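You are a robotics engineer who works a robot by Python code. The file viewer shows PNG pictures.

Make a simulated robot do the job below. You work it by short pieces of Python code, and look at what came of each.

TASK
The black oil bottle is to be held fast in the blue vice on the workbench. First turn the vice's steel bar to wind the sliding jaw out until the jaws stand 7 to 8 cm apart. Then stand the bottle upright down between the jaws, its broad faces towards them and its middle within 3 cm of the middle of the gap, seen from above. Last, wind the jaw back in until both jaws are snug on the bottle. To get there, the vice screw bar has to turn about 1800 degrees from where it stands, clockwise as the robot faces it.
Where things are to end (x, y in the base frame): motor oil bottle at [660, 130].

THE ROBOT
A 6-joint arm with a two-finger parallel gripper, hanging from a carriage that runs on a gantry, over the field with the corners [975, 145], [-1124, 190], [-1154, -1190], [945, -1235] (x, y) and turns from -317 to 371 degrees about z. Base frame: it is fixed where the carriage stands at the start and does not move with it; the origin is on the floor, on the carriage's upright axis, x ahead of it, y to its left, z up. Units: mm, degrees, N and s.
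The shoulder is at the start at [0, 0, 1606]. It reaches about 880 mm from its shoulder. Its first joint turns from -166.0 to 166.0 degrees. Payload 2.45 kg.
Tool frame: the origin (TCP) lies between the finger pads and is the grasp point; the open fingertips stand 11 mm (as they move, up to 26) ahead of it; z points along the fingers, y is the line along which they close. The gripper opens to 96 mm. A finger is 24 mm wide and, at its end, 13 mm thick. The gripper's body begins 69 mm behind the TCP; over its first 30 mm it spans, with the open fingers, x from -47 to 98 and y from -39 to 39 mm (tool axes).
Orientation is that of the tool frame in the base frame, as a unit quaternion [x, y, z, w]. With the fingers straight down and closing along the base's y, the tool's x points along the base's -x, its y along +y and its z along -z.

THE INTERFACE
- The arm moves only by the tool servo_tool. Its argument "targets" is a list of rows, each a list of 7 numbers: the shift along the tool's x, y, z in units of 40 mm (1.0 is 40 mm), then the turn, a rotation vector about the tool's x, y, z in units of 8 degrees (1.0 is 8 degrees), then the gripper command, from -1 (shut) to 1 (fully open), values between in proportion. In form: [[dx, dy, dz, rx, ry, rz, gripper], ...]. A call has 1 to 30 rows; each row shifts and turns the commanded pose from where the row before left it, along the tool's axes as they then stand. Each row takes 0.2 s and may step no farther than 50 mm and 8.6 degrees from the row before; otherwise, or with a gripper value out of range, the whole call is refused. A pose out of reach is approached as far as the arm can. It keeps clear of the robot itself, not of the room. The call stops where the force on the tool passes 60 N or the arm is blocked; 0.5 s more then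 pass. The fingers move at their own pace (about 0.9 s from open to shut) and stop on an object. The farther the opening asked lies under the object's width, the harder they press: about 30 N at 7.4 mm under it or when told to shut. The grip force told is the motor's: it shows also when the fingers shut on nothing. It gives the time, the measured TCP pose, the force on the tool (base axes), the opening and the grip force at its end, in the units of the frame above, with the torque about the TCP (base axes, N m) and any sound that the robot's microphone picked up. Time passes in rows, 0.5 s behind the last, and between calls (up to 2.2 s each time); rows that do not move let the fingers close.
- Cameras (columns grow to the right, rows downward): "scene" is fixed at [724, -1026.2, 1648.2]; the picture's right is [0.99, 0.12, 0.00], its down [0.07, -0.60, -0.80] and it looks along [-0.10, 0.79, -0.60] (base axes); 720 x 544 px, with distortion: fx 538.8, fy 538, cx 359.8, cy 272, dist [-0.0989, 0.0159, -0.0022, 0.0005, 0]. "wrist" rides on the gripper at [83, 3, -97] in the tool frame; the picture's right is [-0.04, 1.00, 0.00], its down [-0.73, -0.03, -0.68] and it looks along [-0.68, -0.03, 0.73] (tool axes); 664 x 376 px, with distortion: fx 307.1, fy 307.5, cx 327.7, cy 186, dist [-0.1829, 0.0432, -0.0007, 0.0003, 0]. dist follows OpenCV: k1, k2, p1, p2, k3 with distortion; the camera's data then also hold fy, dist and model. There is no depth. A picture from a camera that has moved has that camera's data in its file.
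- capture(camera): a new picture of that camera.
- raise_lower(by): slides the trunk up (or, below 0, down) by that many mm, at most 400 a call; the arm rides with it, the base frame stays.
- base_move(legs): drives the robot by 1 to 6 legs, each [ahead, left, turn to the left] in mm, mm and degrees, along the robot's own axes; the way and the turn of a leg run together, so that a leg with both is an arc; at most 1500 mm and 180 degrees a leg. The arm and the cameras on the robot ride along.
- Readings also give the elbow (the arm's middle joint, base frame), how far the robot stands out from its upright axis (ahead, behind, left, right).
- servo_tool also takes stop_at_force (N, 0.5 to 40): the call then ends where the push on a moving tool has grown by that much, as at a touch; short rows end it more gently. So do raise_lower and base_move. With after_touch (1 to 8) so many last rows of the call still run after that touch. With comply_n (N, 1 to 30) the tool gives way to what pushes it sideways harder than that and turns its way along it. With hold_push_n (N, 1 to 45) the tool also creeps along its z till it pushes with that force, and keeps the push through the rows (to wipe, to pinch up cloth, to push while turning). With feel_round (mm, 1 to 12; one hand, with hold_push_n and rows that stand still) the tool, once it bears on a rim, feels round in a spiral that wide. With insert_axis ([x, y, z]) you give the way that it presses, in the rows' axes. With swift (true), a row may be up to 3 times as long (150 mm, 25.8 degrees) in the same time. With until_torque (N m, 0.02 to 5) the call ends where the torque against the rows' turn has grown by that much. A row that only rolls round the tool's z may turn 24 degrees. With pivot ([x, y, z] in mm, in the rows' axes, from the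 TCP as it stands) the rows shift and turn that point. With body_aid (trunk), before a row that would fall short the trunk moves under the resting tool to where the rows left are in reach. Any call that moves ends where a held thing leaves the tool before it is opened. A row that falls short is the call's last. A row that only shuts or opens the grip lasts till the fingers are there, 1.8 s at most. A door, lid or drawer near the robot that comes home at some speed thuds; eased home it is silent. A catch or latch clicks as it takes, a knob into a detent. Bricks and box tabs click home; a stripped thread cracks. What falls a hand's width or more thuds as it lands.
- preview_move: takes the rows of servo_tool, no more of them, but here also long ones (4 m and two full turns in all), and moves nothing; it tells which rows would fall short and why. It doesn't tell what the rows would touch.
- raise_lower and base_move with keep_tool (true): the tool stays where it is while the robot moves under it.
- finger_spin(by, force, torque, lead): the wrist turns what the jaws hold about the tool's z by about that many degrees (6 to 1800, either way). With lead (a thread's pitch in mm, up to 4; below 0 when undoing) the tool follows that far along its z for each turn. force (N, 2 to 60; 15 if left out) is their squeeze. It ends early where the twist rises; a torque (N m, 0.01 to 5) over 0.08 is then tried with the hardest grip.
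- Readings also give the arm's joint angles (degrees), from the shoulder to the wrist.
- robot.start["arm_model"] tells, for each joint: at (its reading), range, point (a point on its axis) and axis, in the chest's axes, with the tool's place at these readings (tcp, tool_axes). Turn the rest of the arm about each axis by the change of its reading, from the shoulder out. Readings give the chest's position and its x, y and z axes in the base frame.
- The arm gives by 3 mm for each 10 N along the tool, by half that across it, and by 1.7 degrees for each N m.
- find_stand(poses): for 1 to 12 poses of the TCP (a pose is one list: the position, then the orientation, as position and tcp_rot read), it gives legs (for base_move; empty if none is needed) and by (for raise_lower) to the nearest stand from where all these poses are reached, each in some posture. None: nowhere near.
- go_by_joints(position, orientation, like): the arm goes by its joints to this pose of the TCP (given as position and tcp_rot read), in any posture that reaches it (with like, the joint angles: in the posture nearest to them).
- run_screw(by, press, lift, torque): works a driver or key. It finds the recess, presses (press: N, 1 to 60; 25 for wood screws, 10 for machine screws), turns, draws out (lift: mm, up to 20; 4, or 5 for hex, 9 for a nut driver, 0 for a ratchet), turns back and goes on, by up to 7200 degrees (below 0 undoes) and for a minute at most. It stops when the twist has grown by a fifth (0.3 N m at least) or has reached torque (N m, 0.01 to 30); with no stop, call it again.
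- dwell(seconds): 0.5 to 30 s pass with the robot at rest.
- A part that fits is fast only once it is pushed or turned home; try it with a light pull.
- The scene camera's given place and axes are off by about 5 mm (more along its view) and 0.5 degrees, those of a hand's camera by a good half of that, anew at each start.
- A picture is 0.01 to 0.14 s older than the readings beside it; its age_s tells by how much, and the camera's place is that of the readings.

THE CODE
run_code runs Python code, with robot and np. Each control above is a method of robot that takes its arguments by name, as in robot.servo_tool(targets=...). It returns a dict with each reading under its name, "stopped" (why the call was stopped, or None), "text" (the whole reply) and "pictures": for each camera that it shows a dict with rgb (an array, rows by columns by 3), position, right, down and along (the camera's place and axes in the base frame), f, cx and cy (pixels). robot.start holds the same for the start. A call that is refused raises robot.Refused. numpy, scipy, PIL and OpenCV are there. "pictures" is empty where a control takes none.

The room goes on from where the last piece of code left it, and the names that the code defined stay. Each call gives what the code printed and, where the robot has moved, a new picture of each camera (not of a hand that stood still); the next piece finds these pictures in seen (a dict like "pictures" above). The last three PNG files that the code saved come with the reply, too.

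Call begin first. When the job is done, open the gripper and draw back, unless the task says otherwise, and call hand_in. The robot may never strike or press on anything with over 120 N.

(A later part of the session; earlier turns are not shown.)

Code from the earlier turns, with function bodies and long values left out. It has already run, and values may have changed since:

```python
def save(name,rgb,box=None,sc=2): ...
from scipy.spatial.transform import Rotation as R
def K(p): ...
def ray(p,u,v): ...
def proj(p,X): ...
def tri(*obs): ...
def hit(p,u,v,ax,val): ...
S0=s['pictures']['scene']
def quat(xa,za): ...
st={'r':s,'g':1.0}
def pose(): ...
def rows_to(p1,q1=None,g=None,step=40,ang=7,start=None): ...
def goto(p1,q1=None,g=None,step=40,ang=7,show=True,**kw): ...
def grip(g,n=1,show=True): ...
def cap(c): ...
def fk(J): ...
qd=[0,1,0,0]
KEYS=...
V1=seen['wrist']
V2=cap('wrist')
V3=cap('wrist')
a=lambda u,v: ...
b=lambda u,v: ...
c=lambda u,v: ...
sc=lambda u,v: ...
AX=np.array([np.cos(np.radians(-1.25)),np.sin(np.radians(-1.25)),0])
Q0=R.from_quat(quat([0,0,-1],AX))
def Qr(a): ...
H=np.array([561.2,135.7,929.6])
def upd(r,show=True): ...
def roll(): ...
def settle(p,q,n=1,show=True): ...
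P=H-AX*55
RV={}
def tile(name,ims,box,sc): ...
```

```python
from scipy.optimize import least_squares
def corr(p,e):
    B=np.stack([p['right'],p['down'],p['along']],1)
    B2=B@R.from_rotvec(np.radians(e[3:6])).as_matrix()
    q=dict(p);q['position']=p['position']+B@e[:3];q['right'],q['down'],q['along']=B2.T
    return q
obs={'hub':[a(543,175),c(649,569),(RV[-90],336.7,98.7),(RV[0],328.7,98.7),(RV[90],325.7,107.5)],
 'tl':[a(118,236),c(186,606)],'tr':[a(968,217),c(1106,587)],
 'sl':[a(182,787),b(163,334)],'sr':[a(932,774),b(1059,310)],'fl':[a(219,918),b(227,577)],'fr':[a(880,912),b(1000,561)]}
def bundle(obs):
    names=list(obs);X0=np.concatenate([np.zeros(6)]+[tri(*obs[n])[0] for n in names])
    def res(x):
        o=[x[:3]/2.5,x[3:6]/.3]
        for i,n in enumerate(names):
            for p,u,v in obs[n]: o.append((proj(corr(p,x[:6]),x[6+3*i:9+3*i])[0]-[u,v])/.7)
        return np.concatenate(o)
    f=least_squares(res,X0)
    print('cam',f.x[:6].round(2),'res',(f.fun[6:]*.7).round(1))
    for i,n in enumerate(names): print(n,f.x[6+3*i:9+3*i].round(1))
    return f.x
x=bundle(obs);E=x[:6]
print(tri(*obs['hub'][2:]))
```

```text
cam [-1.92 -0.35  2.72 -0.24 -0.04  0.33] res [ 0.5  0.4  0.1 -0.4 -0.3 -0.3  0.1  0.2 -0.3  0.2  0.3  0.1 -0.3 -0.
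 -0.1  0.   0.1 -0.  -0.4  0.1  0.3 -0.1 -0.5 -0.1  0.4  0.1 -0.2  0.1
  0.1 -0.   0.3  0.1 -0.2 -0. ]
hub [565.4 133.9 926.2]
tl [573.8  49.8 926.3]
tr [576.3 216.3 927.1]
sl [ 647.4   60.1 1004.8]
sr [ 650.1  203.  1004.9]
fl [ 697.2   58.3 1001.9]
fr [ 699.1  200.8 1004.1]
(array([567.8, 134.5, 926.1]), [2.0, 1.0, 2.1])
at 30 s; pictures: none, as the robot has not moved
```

```python
H=np.array([565.4,133.9,926.2])
p=corr(RV[0],E)
print('hub rim',hit(p,328.7,75.7,2,926.2-14),'groove',hit(p,328.7,66,2,926.2-14),'base',hit(p,328.7,56.5,2,926.2-14))
print('dia',np.linalg.norm(hit(p,280+(615-500)/5-.5,98.7,0,565.4)-hit(p,280+(877-500)/5-.5,98.7,0,565.4)))
settle(H-AX*45,Qr(-90))
grip(-1,2)
r=upd(robot.servo_tool(targets=[[0,0,0.04,0,0,0,-1]]*20,stop_at_force=3))
print((pose()[0]-H)@AX)
Tc=cap('wrist'); save('a.png',Tc['rgb'],(230,40,430,240),4)
settle(H-AX*45,Qr(-90))
```

```text
hub rim [564.3 134.4 912.2] groove [578.1 134.3 912.2] base [593.7 134.1 912.2]
dia 28.820999288713065
t 30.8 p [520.1, 135.8, 924.8] q [-0.494, 0.507, -0.504, 0.495] F [-0.4, 0.3, 1.0] T [0.0, 0.02, 0.02] w 96.2 gf 0.1 J [-3.4, -6.1, 0.0, 65.1, 8.7, 31.2, -97.1] stop None ['mean force: [0.3, -0.08, -0.11]']
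t 32.2 p [520.3, 135.9, 924.8] q [-0.494, 0.507, -0.503, 0.495] F [0.8, -0.4, -0.5] T [0.01, -0.03, 0.0] w 0.0 gf 16.2 J [-3.4, -6.1, 0.0, 65.1, 8.7, 31.2, -97.2] stop None ['mean force: [0.19, -0.11, 0.15]']
t 35.4 p [539.4, 135.6, 924.8] q [-0.494, 0.507, -0.503, 0.495] F [-0.6, 0.7, 0.3] T [-0.04, -0.03, 0.02] w 0.0 gf 24.4 J [-2.9, -3.1, 0.0, 62.2, 7.9, 31.1, -96.4] stop stopped in row 14: the force on the tool changed by as much as was asked; the commanded pose now lies on the row's line, as far along as the tool got ["stopped in row 14: the force on the tool changed by as much as was asked; the commanded pose now lies on the row's line, as far along as the tool got"]
-26.03089800863639
t 36.4 p [518.9, 134.4, 927.6] q [0.496, -0.504, 0.506, -0.494] F [0.2, 0.8, 0.2] T [-0.01, 0.03, -0.02] w 0.0 gf 16.4 J [-3.1, -6.5, 0.0, 66.0, 8.2, 30.8, -97.3] stop None ['mean force: [-0.39, -0.11, 0.07]']
at 36 s; pictures: scene, wrist, a.png
```

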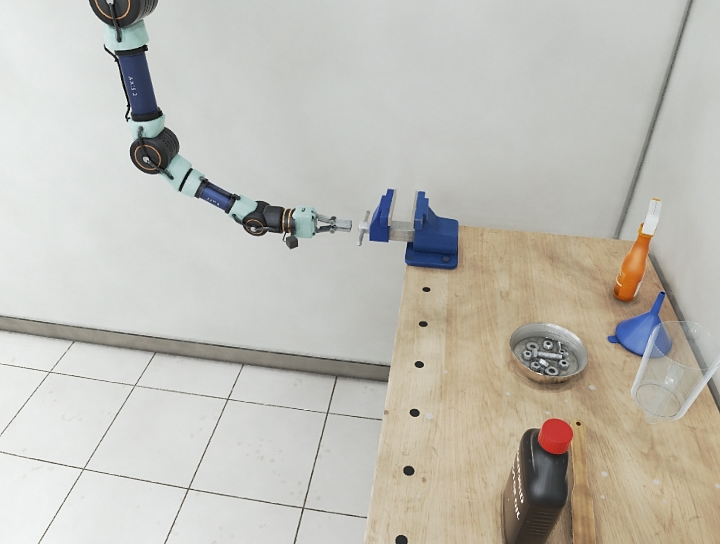

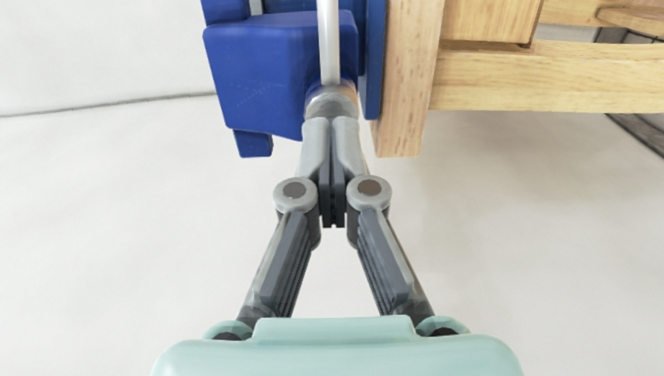

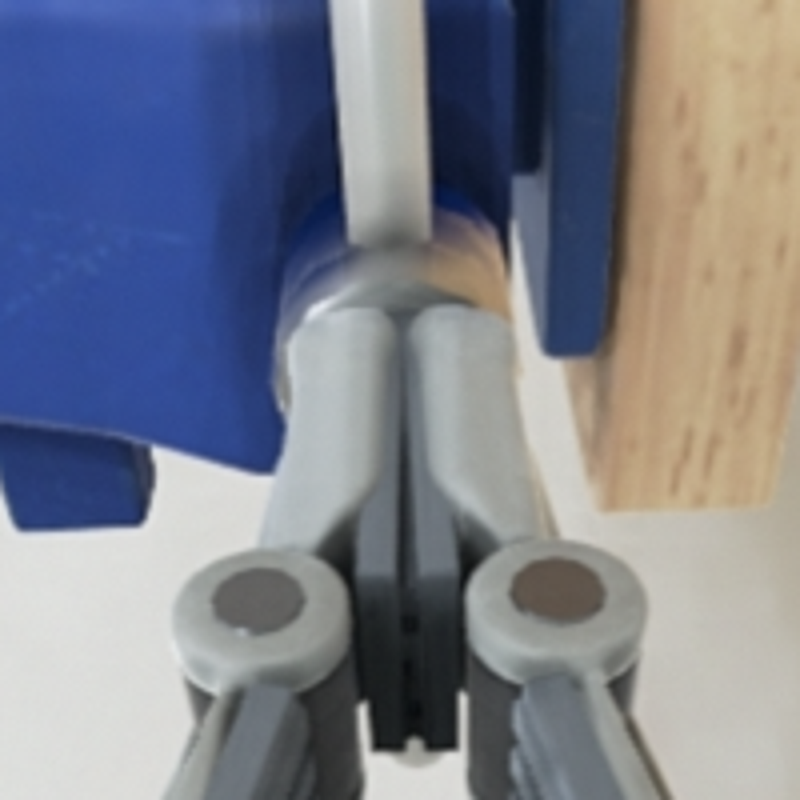

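```python
GO=0.05
grip(GO,2,show=False)
settle(H-AX*5,Qr(-90))
grip(-1,4)
G0=cap('wrist'); SG0=cap('scene')
for k in range(4):
    r=upd(robot.servo_tool(targets=[[0,0,0,0,0,7.5/8,-1]]*6+[[0,0,0,0,0,0,-1]]*2,until_torque=1.0)); print(roll())
    if r['stopped']: break
G1=cap('wrist'); SG1=cap('scene')
tile('a.png',[G0['rgb'],G1['rgb']],(230,20,430,260),3)
tile('b.png',[SG0['rgb'],SG1['rgb']],(330,170,450,270),6)
```

```text
>> None ['mean force: [-0.05, -0.04, -0.04]']
t 38.3 p [561.4, 133.0, 926.0] q [0.49, -0.507, 0.507, -0.495] F [0.5, 0.7, -0.3] T [0.03, 0.04, 0.0] w 50.1 gf 0.1 J [-2.6, 0.9, 0.0, 57.7, 8.0, 31.9, -96.5] stop None ['mean force: [0.34, -0.34, -0.47]']
t 39.7 p [561.1, 132.9, 926.1] q [0.49, -0.507, 0.507, -0.495] F [-2.2, 0.6, 2.7] T [0.0, 0.03, -0.01] w 29.1 gf 30.3 J [-2.6, 0.9, 0.0, 57.7, 8.0, 32.0, -96.6] stop None ['mean force: [-0.48, -0.19, 1.03]']
t 41.4 p [562.3, 133.7, 925.7] q [-0.261, 0.657, -0.278, 0.65] F [1.0, 0.8, -0.4] T [0.1, 0.11, 0.19] w 29.1 gf 30.3 J [-2.6, 0.7, 0.0, 58.0, 7.9, 31.6, -51.5] stop None ['mean force: [-0.64, 0.09, 0.46]']
-44.821916541592266
t 43.1 p [560.4, 133.3, 925.3] q [0.01, 0.707, -0.007, 0.707] F [-1.9, 1.9, 1.2] T [0.02, -0.12, 0.16] w 29.1 gf 29.4 J [-2.5, 0.6, 0.0, 58.1, 7.4, 31.5, -6.1] stop None ['mean force: [-2.48, 2.03, 1.72]']
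0.24308977265858364
t 44.8 p [560.1, 133.8, 925.8] q [0.281, 0.648, 0.264, 0.657] F [-4.7, 1.7, -0.7] T [0.03, -0.22, 0.18] w 29.1 gf 29.0 J [-2.7, 0.6, 0.0, 57.9, 7.9, 31.8, 38.6] stop None ['mean force: [-3.57, 1.49, 0.44]']
45.334641989507396
t 46.5 p [559.2, 134.1, 925.5] q [0.504, 0.493, 0.496, 0.506] F [-6.4, 3.4, 5.1] T [-0.13, -0.42, -0.01] w 29.1 gf 30.5 J [-2.5, 0.5, 0.0, 58.1, 7.0, 31.8, 84.0] stop None ['mean force: [-6.09, 3.53, 5.0]']
90.06023504112282
at 47 s; pictures: scene, wrist, a.png, b.png
```

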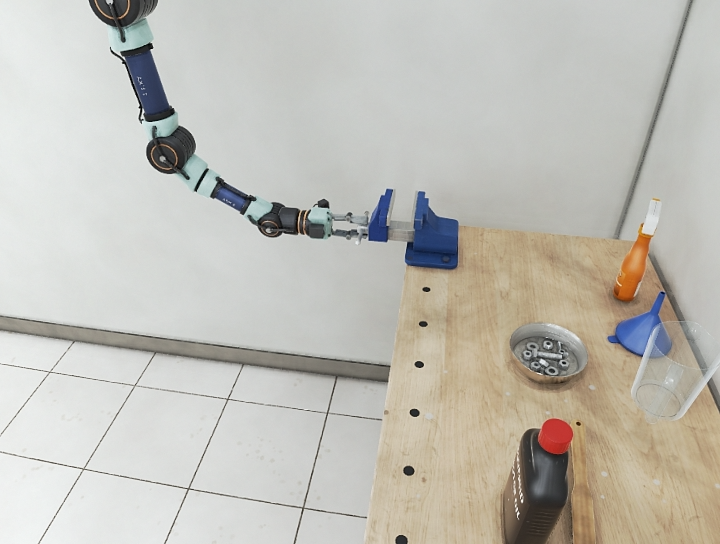

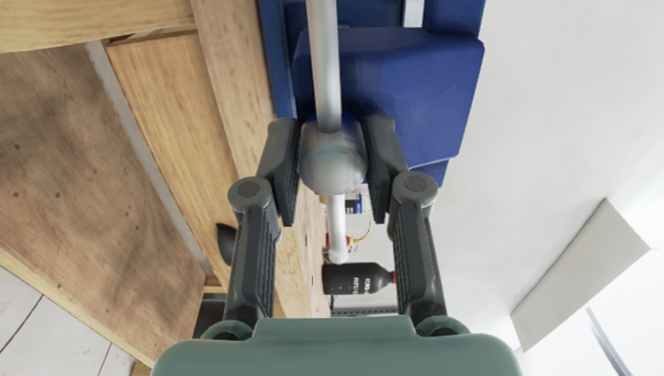

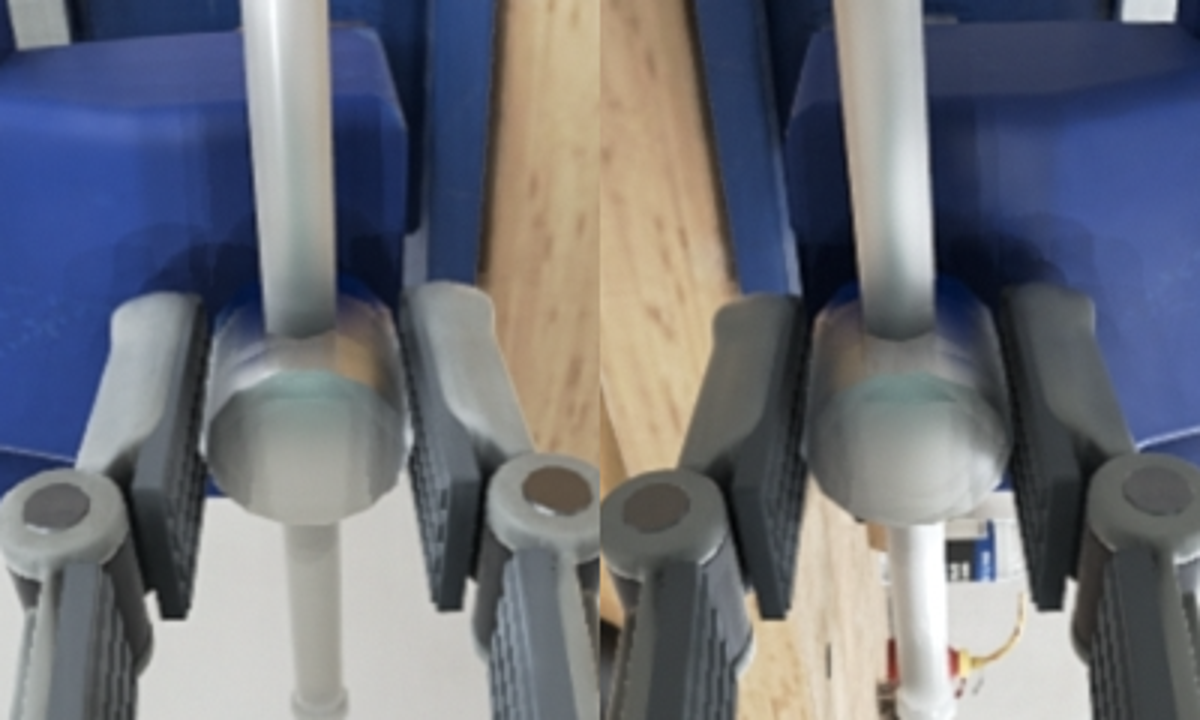

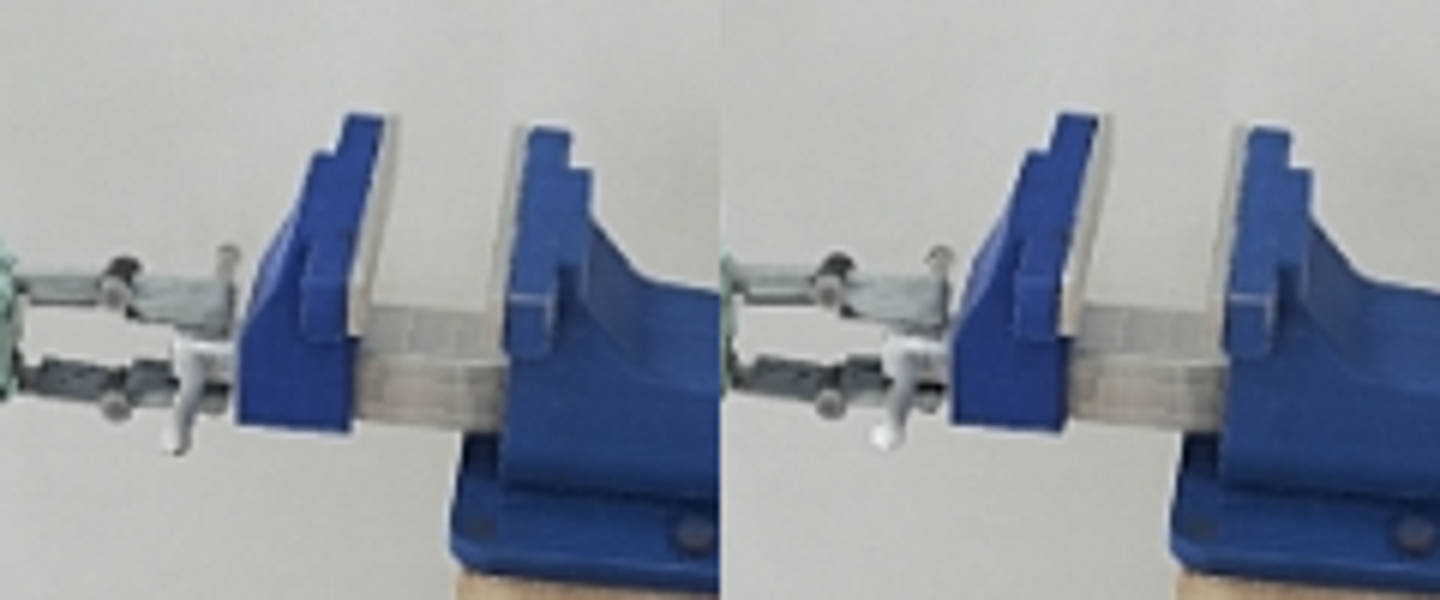

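```python
st['turned']=180; st['d']=-2.5; LEAD=5.0
Z=lambda g,n=1:[[0,0,0,0,0,0,g]]*n
def release():
    st['g']=GO
    upd(robot.servo_tool(targets=Z(GO,3)),False)
    return upd(robot.servo_tool(targets=[[0,0,-14/40,0,0,0,GO]]*2+Z(GO)),False)
def rollto(an):
    d=an-roll(); n=max(1,int(np.ceil(abs(d)/20)))
    return upd(robot.servo_tool(targets=[[0,0,0,0,0,d/n/8,st['g']]]*n+Z(st['g'])),False)
def engage(an,show=False):
    Hh=H+AX*st['d']
    rows=rows_to(Hh-AX*5,Qr(an),step=10)
    r=upd(robot.servo_tool(targets=rows,stop_at_force=8),show)
    assert not r['stopped']
    st['g']=-1
    r=upd(robot.servo_tool(targets=Z(-1,4)),False)
    print(' grip p',r['position'],'F',r['ft_force'],'w',r['gripper_width'],'roll',round(roll(),1))
    assert 26<r['gripper_width']<32
    return r
def turn(deg,tq=1.0,step=7.5):
    n=int(np.ceil(abs(deg)/step)); r0=roll()
    r=upd(robot.servo_tool(targets=[[0,0,-LEAD*deg/360/n/40,0,0,deg/n/8,-1]]*n+Z(-1,2),until_torque=tq),False)
    did=roll()-r0; st['turned']+=did; st['d']-=LEAD*did/360
    print(' turn',round(did,1),'tot',round(st['turned']),'p',r['position'],'F',r['ft_force'],'T',r['wrist_torque'],'w',r['gripper_width'],r['stopped'])
    return r
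ims=[]
for k in range(3):
    release(); rollto(-90); engage(-90); ims.append(cap('wrist')['rgb'])
    r=turn(180)
    if r['stopped']: break
SG2=cap('scene')
tile('a.png',[G0['rgb']]+ims,(270,20,400,260),3)
tile('b.png',[SG0['rgb'],SG2['rgb']],(330,170,450,270),6)
```

```text
>> None ['mean force: [-0.21, -0.09, -0.19]']
  >> None ['mean force: [1.01, -0.06, -1.12]']
 grip p [556.1, 133.1, 926.0] F [1.5, -0.5, -1.4] w 29.2 roll -89.6
  >> None ['mean force: [-1.93, 1.78, -0.23]']
 turn 179.9 tot 360 p [554.3, 133.8, 925.6] F [-1.9, 2.5, -0.2] T [-0.09, -0.28, -0.05] w 29.2 None
  >> None ['mean force: [-0.52, 0.4, -1.07]']
  >> None ['mean force: [-0.58, 0.25, 2.23]']
 grip p [558.0, 134.1, 926.3] F [0.4, -0.1, 3.5] w 29.4 roll -90.1
  >> None ['mean force: [-0.44, -1.81, 3.92]']
 turn 180.4 tot 540 p [555.8, 132.0, 927.4] F [-1.3, -2.6, 2.5] T [-0.07, -0.53, -0.15] w 29.4 None
  >> None ['mean force: [-0.33, -0.4, 1.03]']
  >> None ['mean force: [-0.42, 0.19, 1.44]']
 grip p [553.2, 135.6, 926.3] F [0.4, 0.5, 2.4] w 29.4 roll -90.2
  >> None ['mean force: [-0.23, -6.07, 2.34]']
 turn 180.1 tot 720 p [549.4, 132.9, 927.0] F [-1.6, -6.6, 3.0] T [-0.1, -0.32, -0.21] w 29.4 None
at 85 s; pictures: scene, wrist, a.png, b.png
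```

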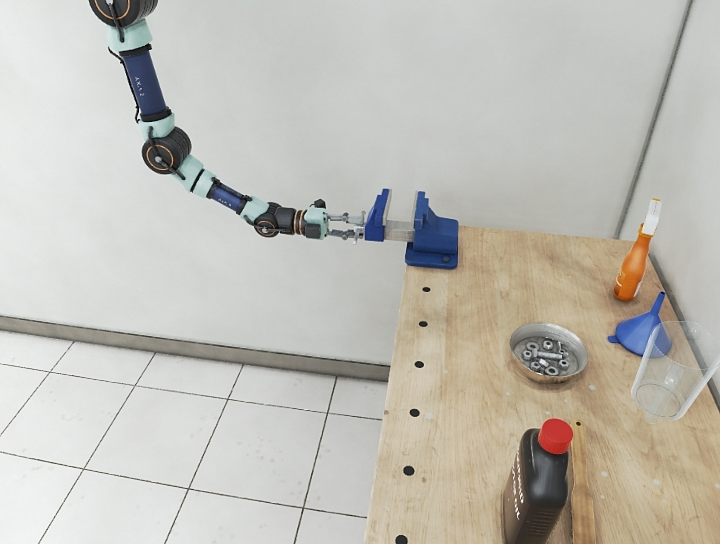

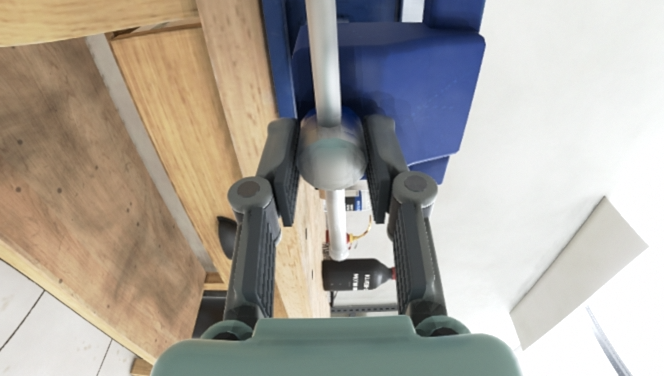

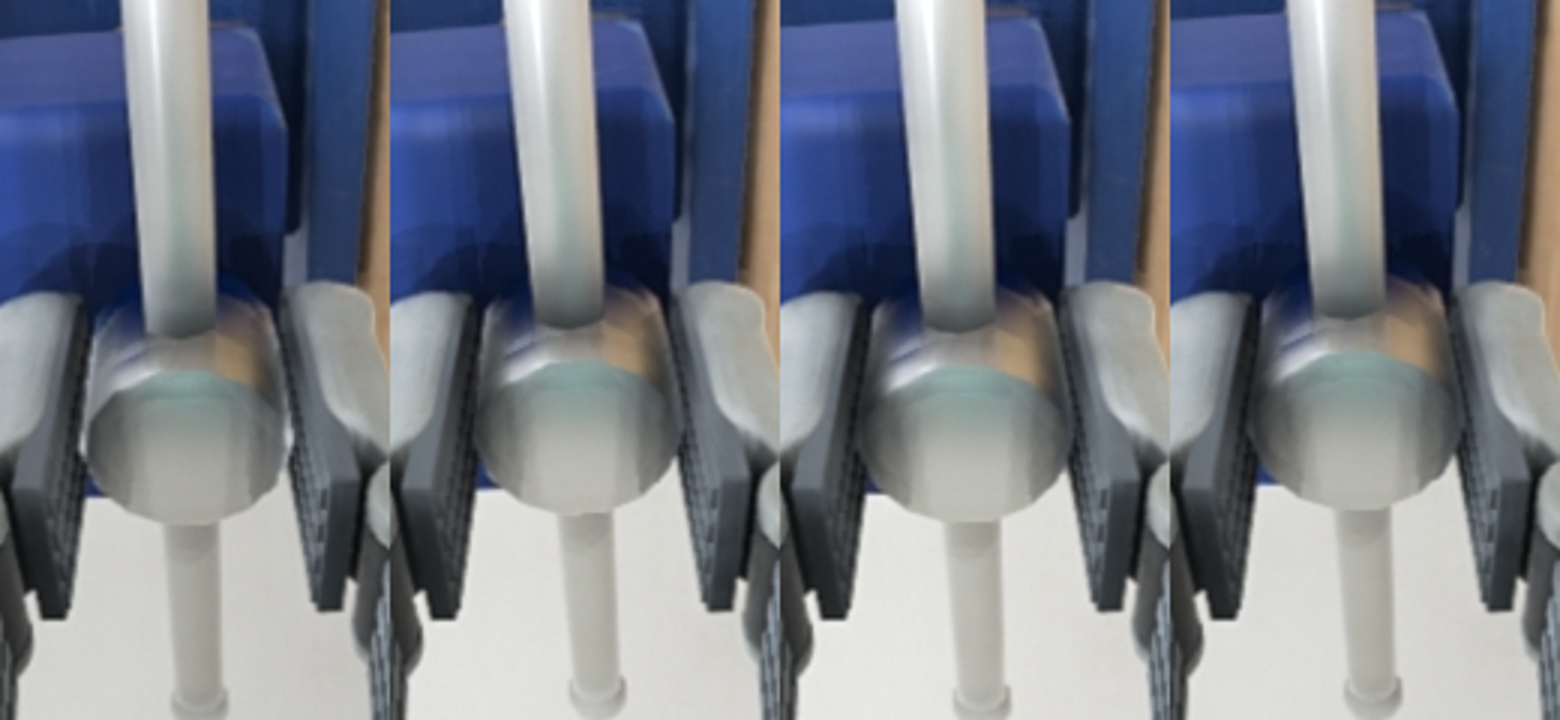

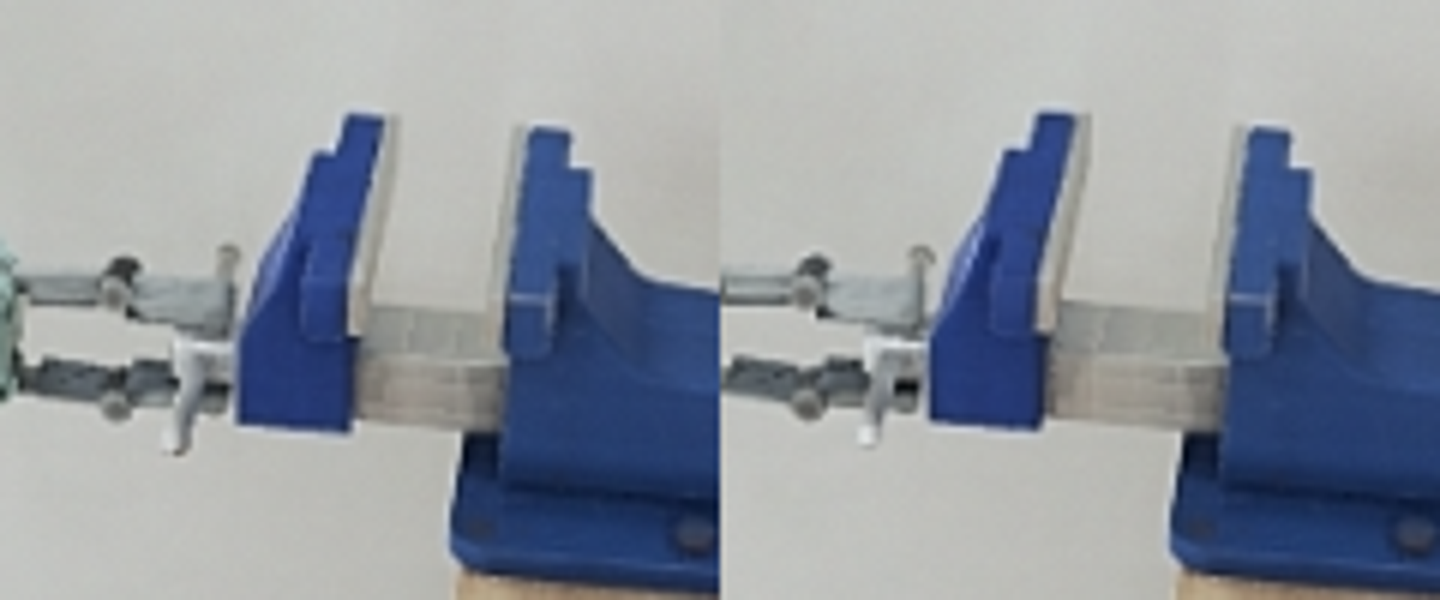

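```python
from scipy.ndimage import map_coordinates
def blue(p):
    im=p['rgb'].astype(float); return im[...,2]-im[...,0]
def jawshift(p):
    A=blue(S0);B=blue(p)
    yy,xx=np.mgrid[186:245,364:396].astype(float)
    X=np.array([625,90,960.]); dv=(proj(S0,X-AX)-proj(S0,X))[0]
    ds=np.arange(-10,40,.1)
    e=[np.mean((map_coordinates(B,[yy+dv[1]*d,xx+dv[0]*d],order=1).clip(0)-A[186:245,364:396].clip(0))**2) for d in ds]
    return round(ds[int(np.argmin(e))],1)
print(jawshift(SG0),jawshift(SG1),jawshift(SG2))
V1c,V2c=corr(V1,E),corr(V2,E)
for z in (1002,1004,1006):
    print(z,hit(V2c,*b(610,314)[1:],2,z),hit(V2c,*b(610,565)[1:],2,z), hit(V1c,*a(550,782)[1:],2,z),hit(V1c,*a(550,917)[1:],2,z))
```

```text
-0.1 3.0 11.9
1002 [ 650.4  131.3 1002. ] [ 698.7  129.4 1002. ] [ 652.   130.7 1002. ] [ 699.1  129.8 1002. ]
1004 [ 649.5  131.3 1004. ] [ 697.3  129.5 1004. ] [ 649.4  130.7 1004. ] [ 696.   129.8 1004. ]
1006 [ 648.7  131.3 1006. ] [ 695.9  129.5 1006. ] [ 646.8  130.7 1006. ] [ 692.9  129.8 1006. ]
at 85 s; pictures: none, as the robot has not moved
```

```python
LEAD=6.0; st['d']=-12.0; H=np.array([565.4,133.5,926.4])
def upd(r,show=True):
    st['r']=r
    ex=[l for l in r['text'].split('\n') if not l.startswith(KEYS+('joints allow',)+(() if show else ('mean force',)))]
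    if show: print('t',r['time_s'],'p',r['position'],'q',np.round(r['tcp_rot'],3).tolist(),'F',r['ft_force'],'T',r['wrist_torque'],'w',r['gripper_width'],'gf',r['grasp_force'],'J',r['joint angles'],'stop',r['stopped'], ex)
    elif ex or r['stopped']: print('  >>',r['stopped'],ex)
    return r
ims=[]
for k in range(5):
    release(); rollto(-90); engage(-90); ims.append(cap('wrist')['rgb'])
    r=turn(180); print('  shift',jawshift(cap('scene')))
    if r['stopped']: break
release()
SG3=cap('scene')
tile('a.png',ims,(280,20,390,260),3)
tile('b.png',[SG0['rgb'],SG3['rgb']],(330,170,450,270),6)
```

```text
grip p [547.1, 134.9, 926.8] F [-0.2, 0.2, 0.3] w 29.4 roll -90.2
 turn 180.1 tot 900 p [544.9, 134.0, 926.1] F [-2.6, -0.4, 0.5] T [-0.06, 0.16, -0.01] w 29.4 None
  shift 14.8
 grip p [545.8, 134.0, 926.2] F [2.9, 0.5, -2.5] w 28.9 roll -89.8
 turn 180.3 tot 1081 p [542.9, 133.3, 926.0] F [-2.3, 1.4, -0.4] T [-0.09, -0.29, -0.03] w 28.9 None
  shift 17.8
 grip p [541.9, 132.1, 926.4] F [0.9, 0.3, -2.3] w 29.0 roll -90.0
 turn 180.5 tot 1261 p [538.8, 133.7, 926.8] F [1.8, 3.7, -6.6] T [-0.04, -0.06, 0.02] w 29.0 None
  shift 20.6
 grip p [540.8, 133.1, 926.9] F [-0.1, 0.5, 0.0] w 29.1 roll -90.0
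 turn 180.4 tot 1442 p [538.9, 136.2, 926.1] F [1.9, 4.5, 0.1] T [-0.06, 0.5, 0.22] w 29.1 None
  shift 23.7
 grip p [534.1, 136.7, 924.8] F [0.0, -0.5, 1.0] w 29.2 roll -89.9
 turn 179.9 tot 1622 p [532.7, 132.3, 926.1] F [-1.2, -6.2, -0.4] T [-0.09, 0.08, -0.13] w 29.2 None
  shift 26.6
at 154 s; pictures: scene, wrist, a.png, b.png
```

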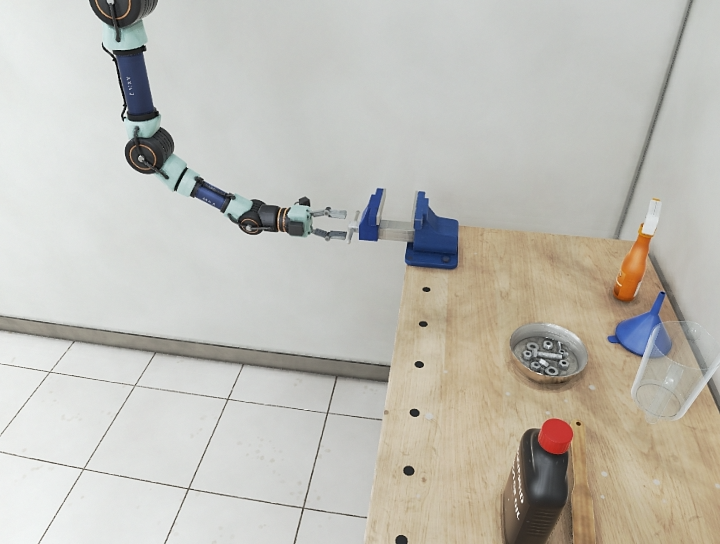

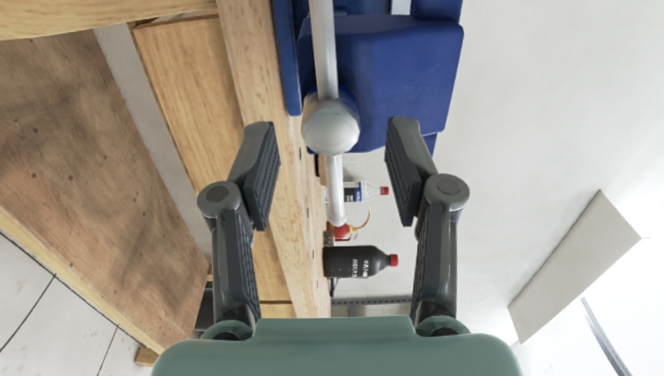

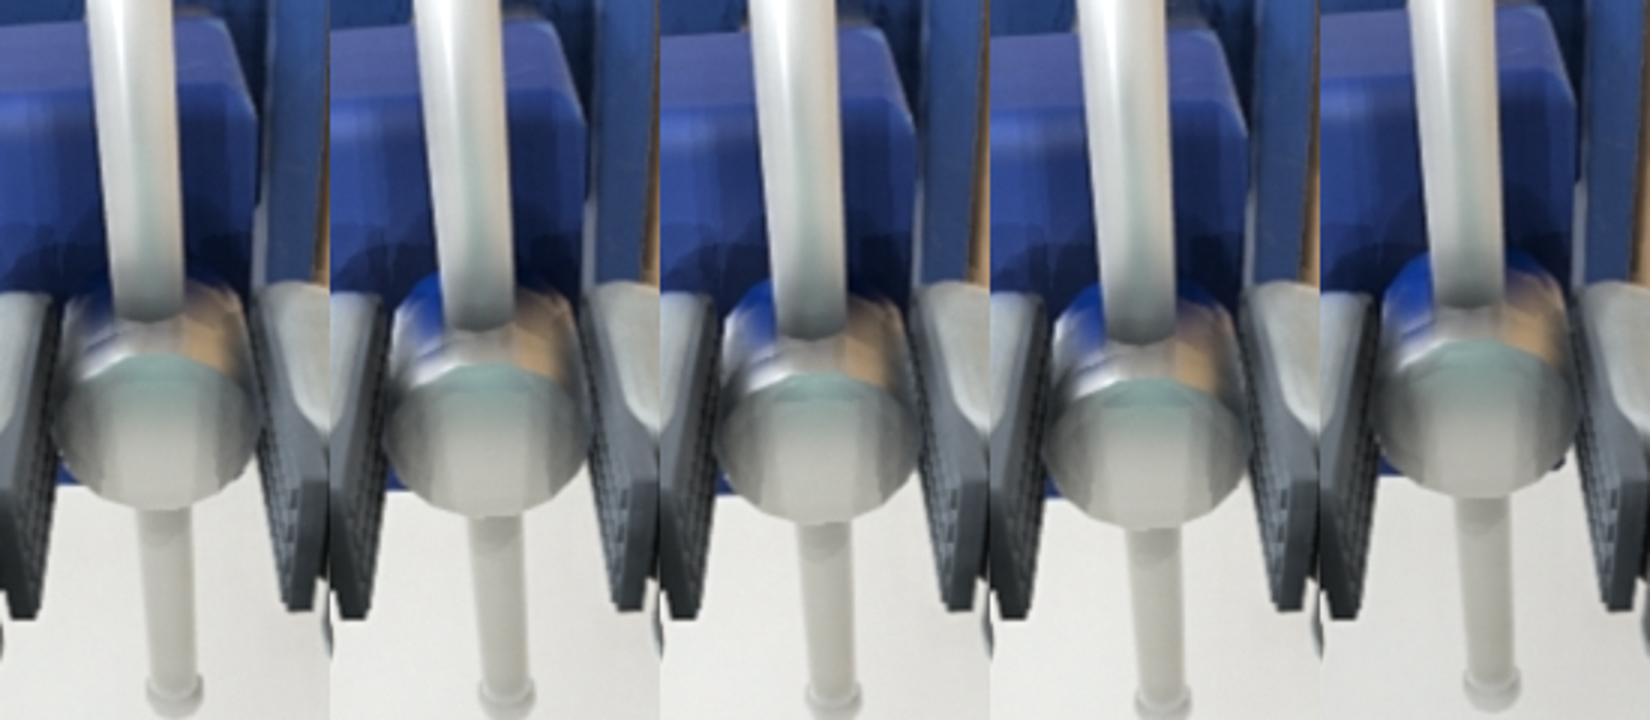

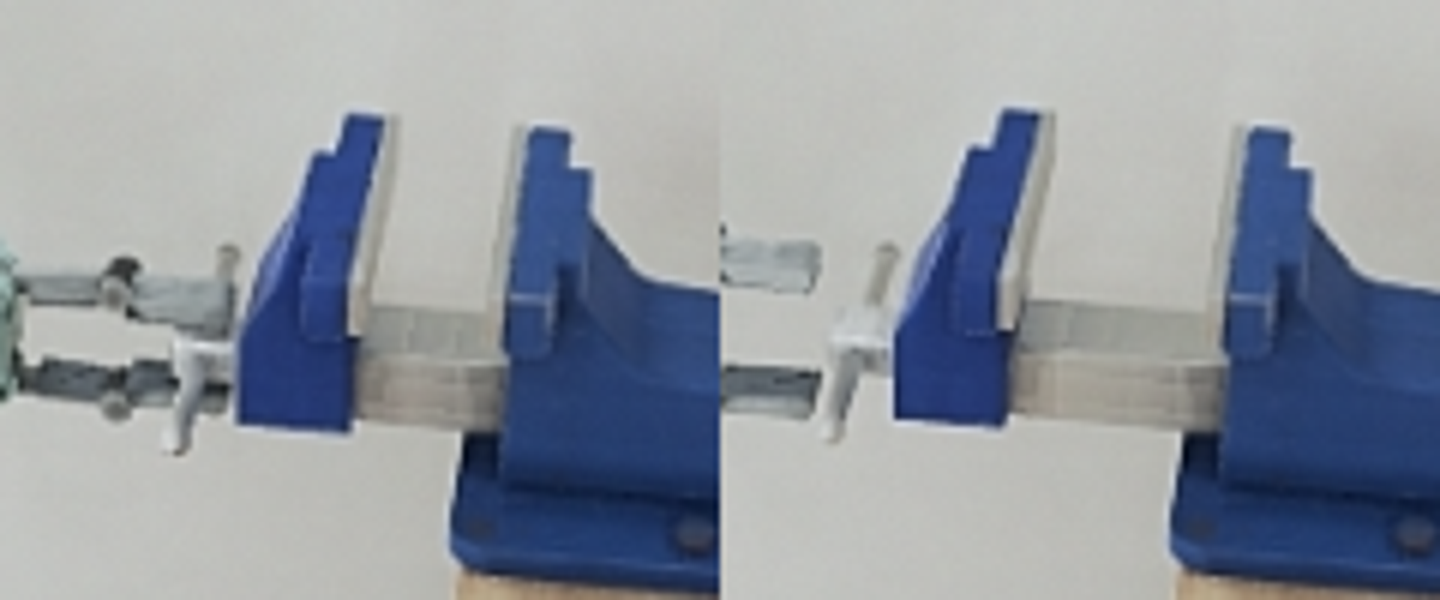

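```python
rollto(-90); engage(-90); r=turn(178); release()
print('shift',jawshift(cap('scene')))
goto(H-AX*140,None,show=False); rollto(0)
r=upd(robot.go_by_joints(position=[420,135,1080],orientation=[0,1,0,0],like=[0,0,0,110,0,-110,0])) if False else None
print(robot.preview_move(targets=rows_to([430,136,1050],quat([-.7,0,-.7],[.7,0,-.7]),step=400,ang=90))['text'])
```

```text
grip p [535.9, 134.6, 926.8] F [2.4, -0.2, -2.0] w 29.1 roll -89.9
 turn 178.2 tot 1800 p [531.3, 134.5, 925.5] F [3.9, 0.0, -1.2] T [0.01, 0.0, -0.01] w 29.1 None
shift 29.6
would fall short: row 1 (row 1: the arm can't take that pose from this posture; short by 89.0 mm and 32.0 degrees; another posture of the arm reaches the last pose; with body_aid the robot looks for a place from which the rows are in reach)
at 170 s; pictures: scene, wrist
```

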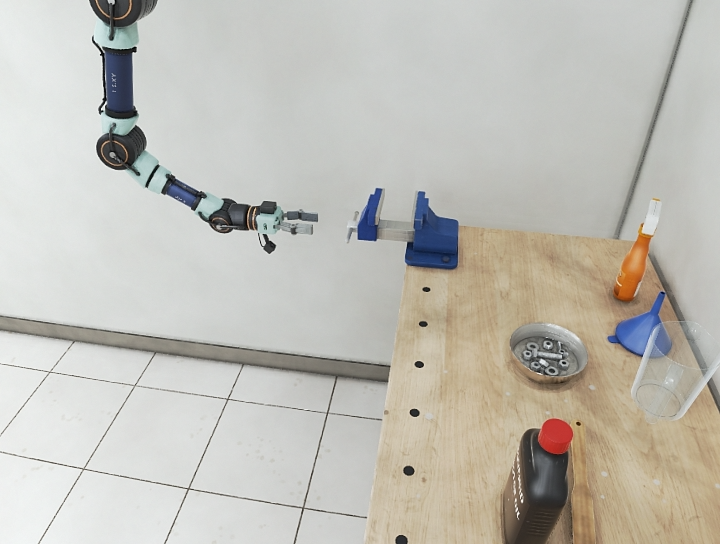

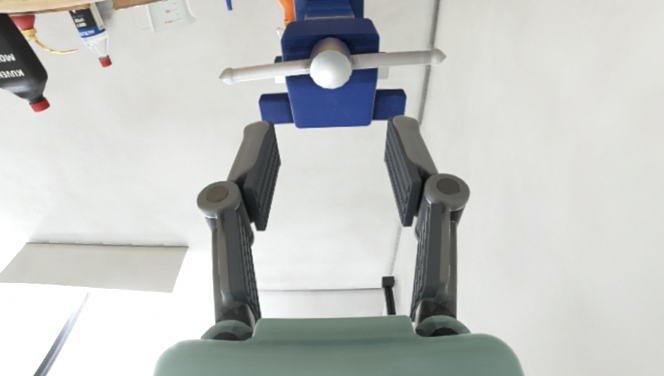

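```python
upd(robot.go_by_joints(position=[410,135,925],orientation=[0,1,0,0],like=[0,3,0,98,0,-101,0]))
upd(robot.raise_lower(by=180))
goto([520,132,1100],qd,g=1.0)
upd(robot.base_move(legs=[[170,0,0]]))
M1=cap('wrist'); save('a.png',M1['rgb'],(180,0,500,220),4)
print(st['r']['text'])
```

```text
t 172.7 p [410.7, 134.6, 925.9] q [0.0, 1.0, -0.001, 0.001] F [0.2, -0.5, 0.3] T [0.01, -0.01, 0.01] w 50.0 gf 0.0 J [-1.4, 1.6, 0.0, 101.1, -0.1, -102.6, 1.3] stop None []
t 175.4 p [410.4, 135.0, 1103.4] q [0.0, 1.0, -0.001, 0.001] F [-0.9, 0.4, 0.6] T [-0.01, -0.02, 0.01] w 50.0 gf 0.0 J [-1.4, 1.6, 0.0, 101.1, -0.1, -102.6, 1.2] stop None []
t 176.5 p [517.7, 132.5, 1103.4] q [0.0, 1.0, -0.001, 0.0] F [-0.7, -0.3, -1.3] T [0.01, 0.0, 0.02] w 96.0 gf 0.1 J [-0.8, 19.6, 0.0, 77.1, -0.1, -96.8, 0.6] stop None []
t 178.1 p [685.6, 133.7, 1101.6] q [-0.001, 1.0, -0.001, 0.001] F [-0.4, -0.6, -0.3] T [0.0, 0.0, 0.02] w 96.0 gf 0.1 J [-0.8, 19.4, 0.0, 77.3, -0.1, -96.6, 0.6] stop None []
time_s: 178.1
position: [685.6, 133.7, 1101.6]
tcp_rot: [-0.001, 1.0, -0.001, 0.001]
ft_force: [-0.4, -0.6, -0.3]
wrist_torque: [0.0, 0.0, 0.02]
gripper_width: 96.0
grasp_force: 0.1
joint angles: [-0.8, 19.4, 0.0, 77.3, -0.1, -96.6, 0.6]
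elbow: [374.7, 128.9, 1325.3]
trunk travel left (down, up): [-601.0, 1.0]
robot x, y, heading: [226.7, 128.0, -0.1]
stands out: [505.0, 94.0, 104.0, 127.0]
chest position: [228.1, 125.8, 1646.5]
chest axes: [[1.0, -0.0003, 0.0], [0.0003, 1.0, 0.0], [0.0, 0.0, 1.0]]
at 178 s; pictures: scene, wrist, a.png
```

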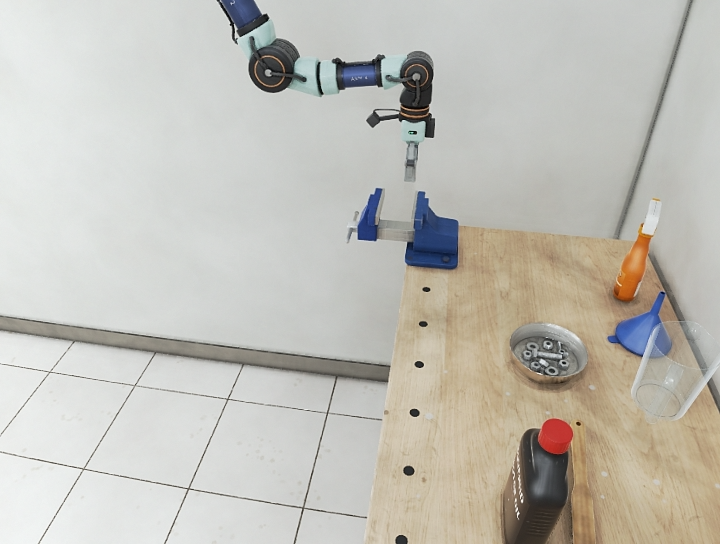

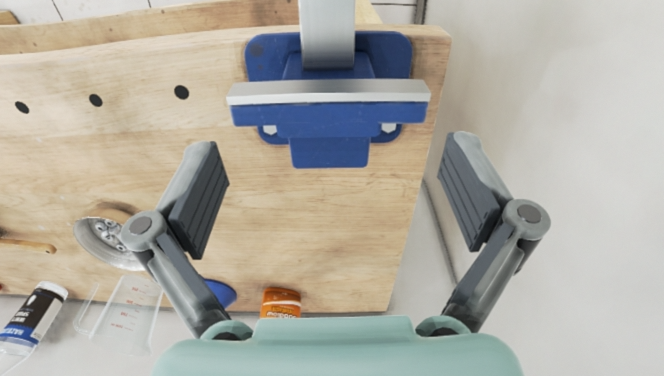

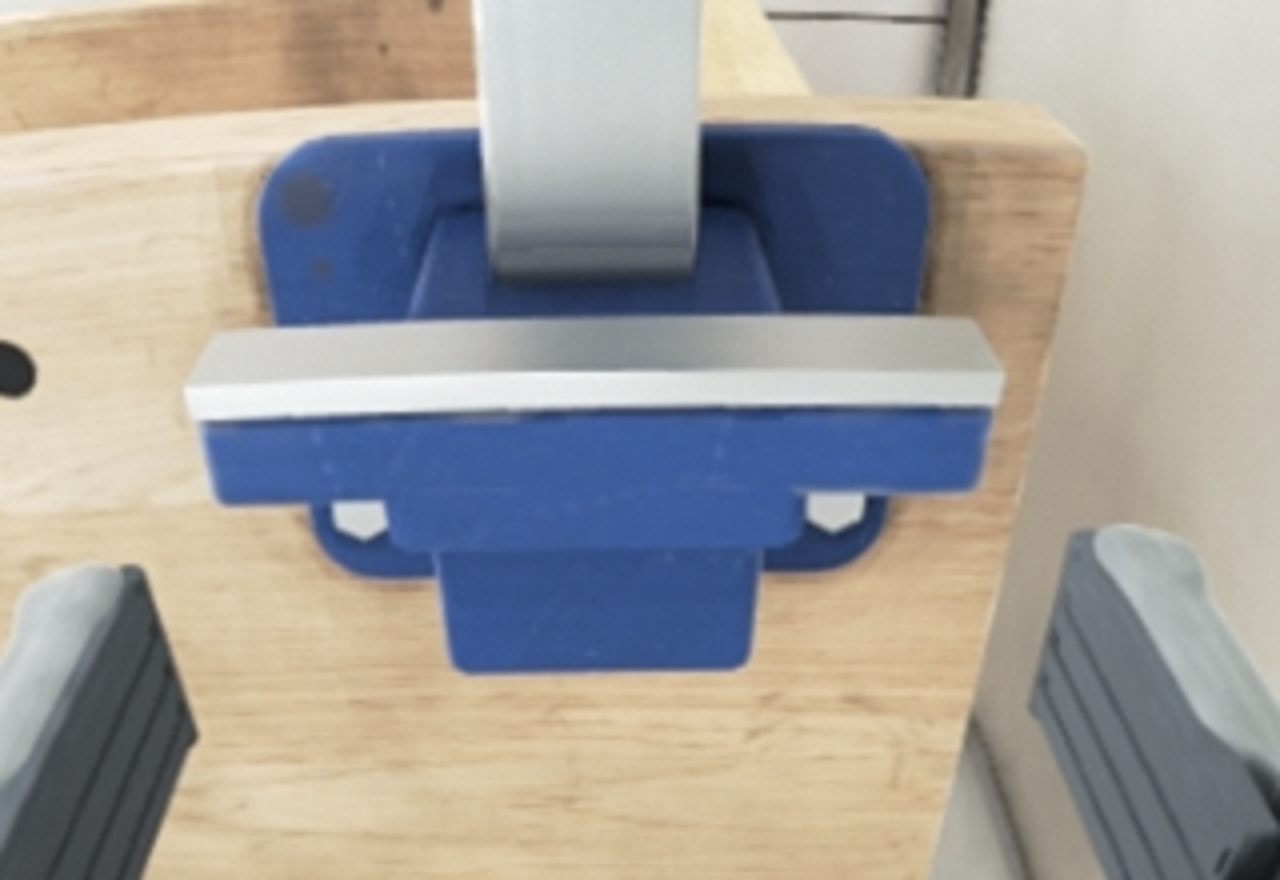

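```python
goto([625,133,1102],qd); grip(1.0,2,show=False)
M2=cap('wrist'); save('a.png',M2['rgb'],(180,0,500,220),4)
```

```text
t 178.9 p [627.3, 133.5, 1104.0] q [0.0, 1.0, 0.0, 0.002] F [0.2, -0.1, 0.3] T [0.02, 0.03, -0.01] w 96.0 gf 0.1 J [-1.0, 9.3, 0.0, 91.7, -0.1, -100.7, 0.8] stop None []
at 179 s; pictures: scene, wrist, a.png
```

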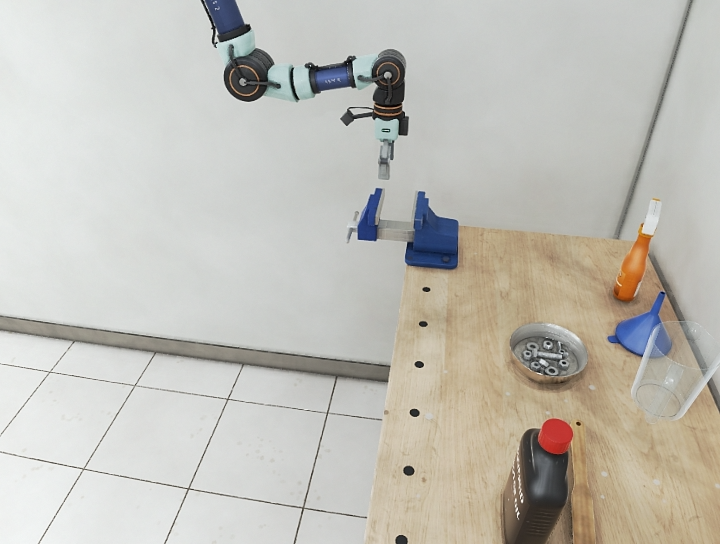

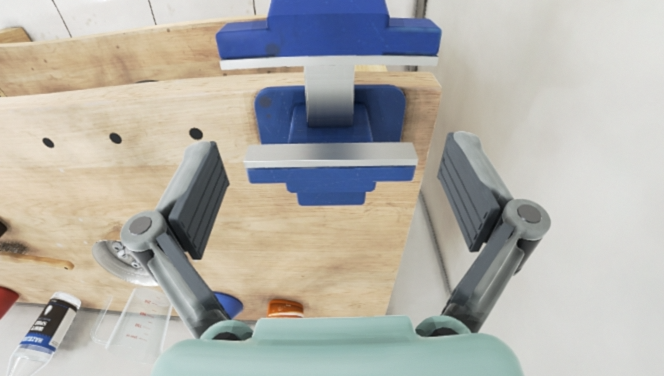

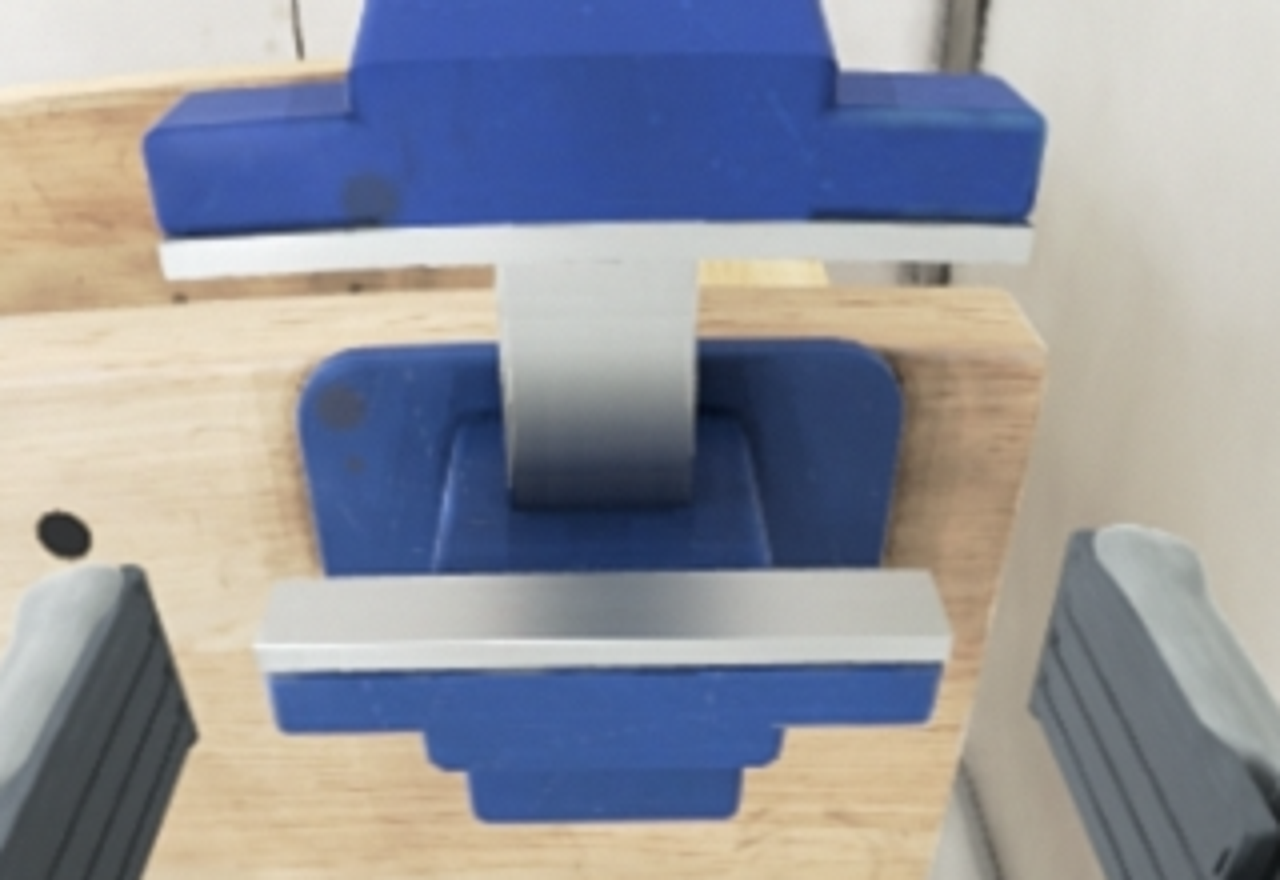

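```python
m1=lambda u,v:(corr(M1,E),180+u/4-.5,v/4-.5)
m2=lambda u,v:(corr(M2,E),180+u/4-.5,v/4-.5)
cc=lambda o:(corr(o[0],E),o[1],o[2])
FL=tri(m1(186,391),m2(255,650),cc(a(219,918)),cc(b(227,577)));FR=tri(m1(1003,372),m2(951,636),cc(a(880,912)),cc(b(1000,561)))
print(FL,FR)
z=(FL[0][2]+FR[0][2])/2
def hh(o,z): return hit(o[0],o[1],o[2],2,z)
print('fixed',hh(m2(255,650),z),hh(m2(951,636),z),'sliding',hh(m2(165,281),z),hh(m2(1029,260),z))
print('slide end',tri(m1(493,279),m2(513,508),cc(b(510,433))),tri(m1(694,275),m2(691,505),cc(b(708,429))))
goto([640,133,1190],qd)
upd(robot.base_move(legs=[[0,-715,0]]))
B1=cap('wrist')
```

```text
(array([ 697.8,   58.3, 1002. ]), [0.6, 1.6, 0.5, 0.6]) (array([ 699.1,  200.7, 1004.4]), [0.4, 0.9, 0.5, 0.2])
fixed [ 698.8   59.  1003.2] [ 701.2  201.6 1003.2] sliding [ 619.7   60.3 1003.2] [ 622.1  203.8 1003.2]
slide end (array([702. , 108.8, 946.9]), [0.4, 1.0, 1.3]) (array([703. , 151.4, 946.9]), [0.6, 0.8, 1.0])
t 180.4 p [637.8, 130.7, 1185.4] q [0.003, 1.0, 0.003, -0.001] F [0.9, -0.5, 0.0] T [0.02, 0.02, -0.01] w 96.0 gf 0.1 J [-0.2, 13.6, 0.0, 101.4, 0.4, -115.1, 0.8] stop None ['out of reach, approached as far as the arm can: row 3 (row 3: joint 5 at its end (1 is at the shoulder); short by 4.0 mm and 0.0 degrees)']
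t 184.1 p [632.4, -589.7, 1185.6] q [0.008, 1.0, 0.004, -0.001] F [0.7, -0.8, -0.9] T [0.04, 0.0, 0.0] w 96.0 gf 0.0 J [-0.2, 13.7, 0.0, 101.4, 0.4, -115.3, 0.8] stop None []
at 184 s; pictures: scene, wrist
```

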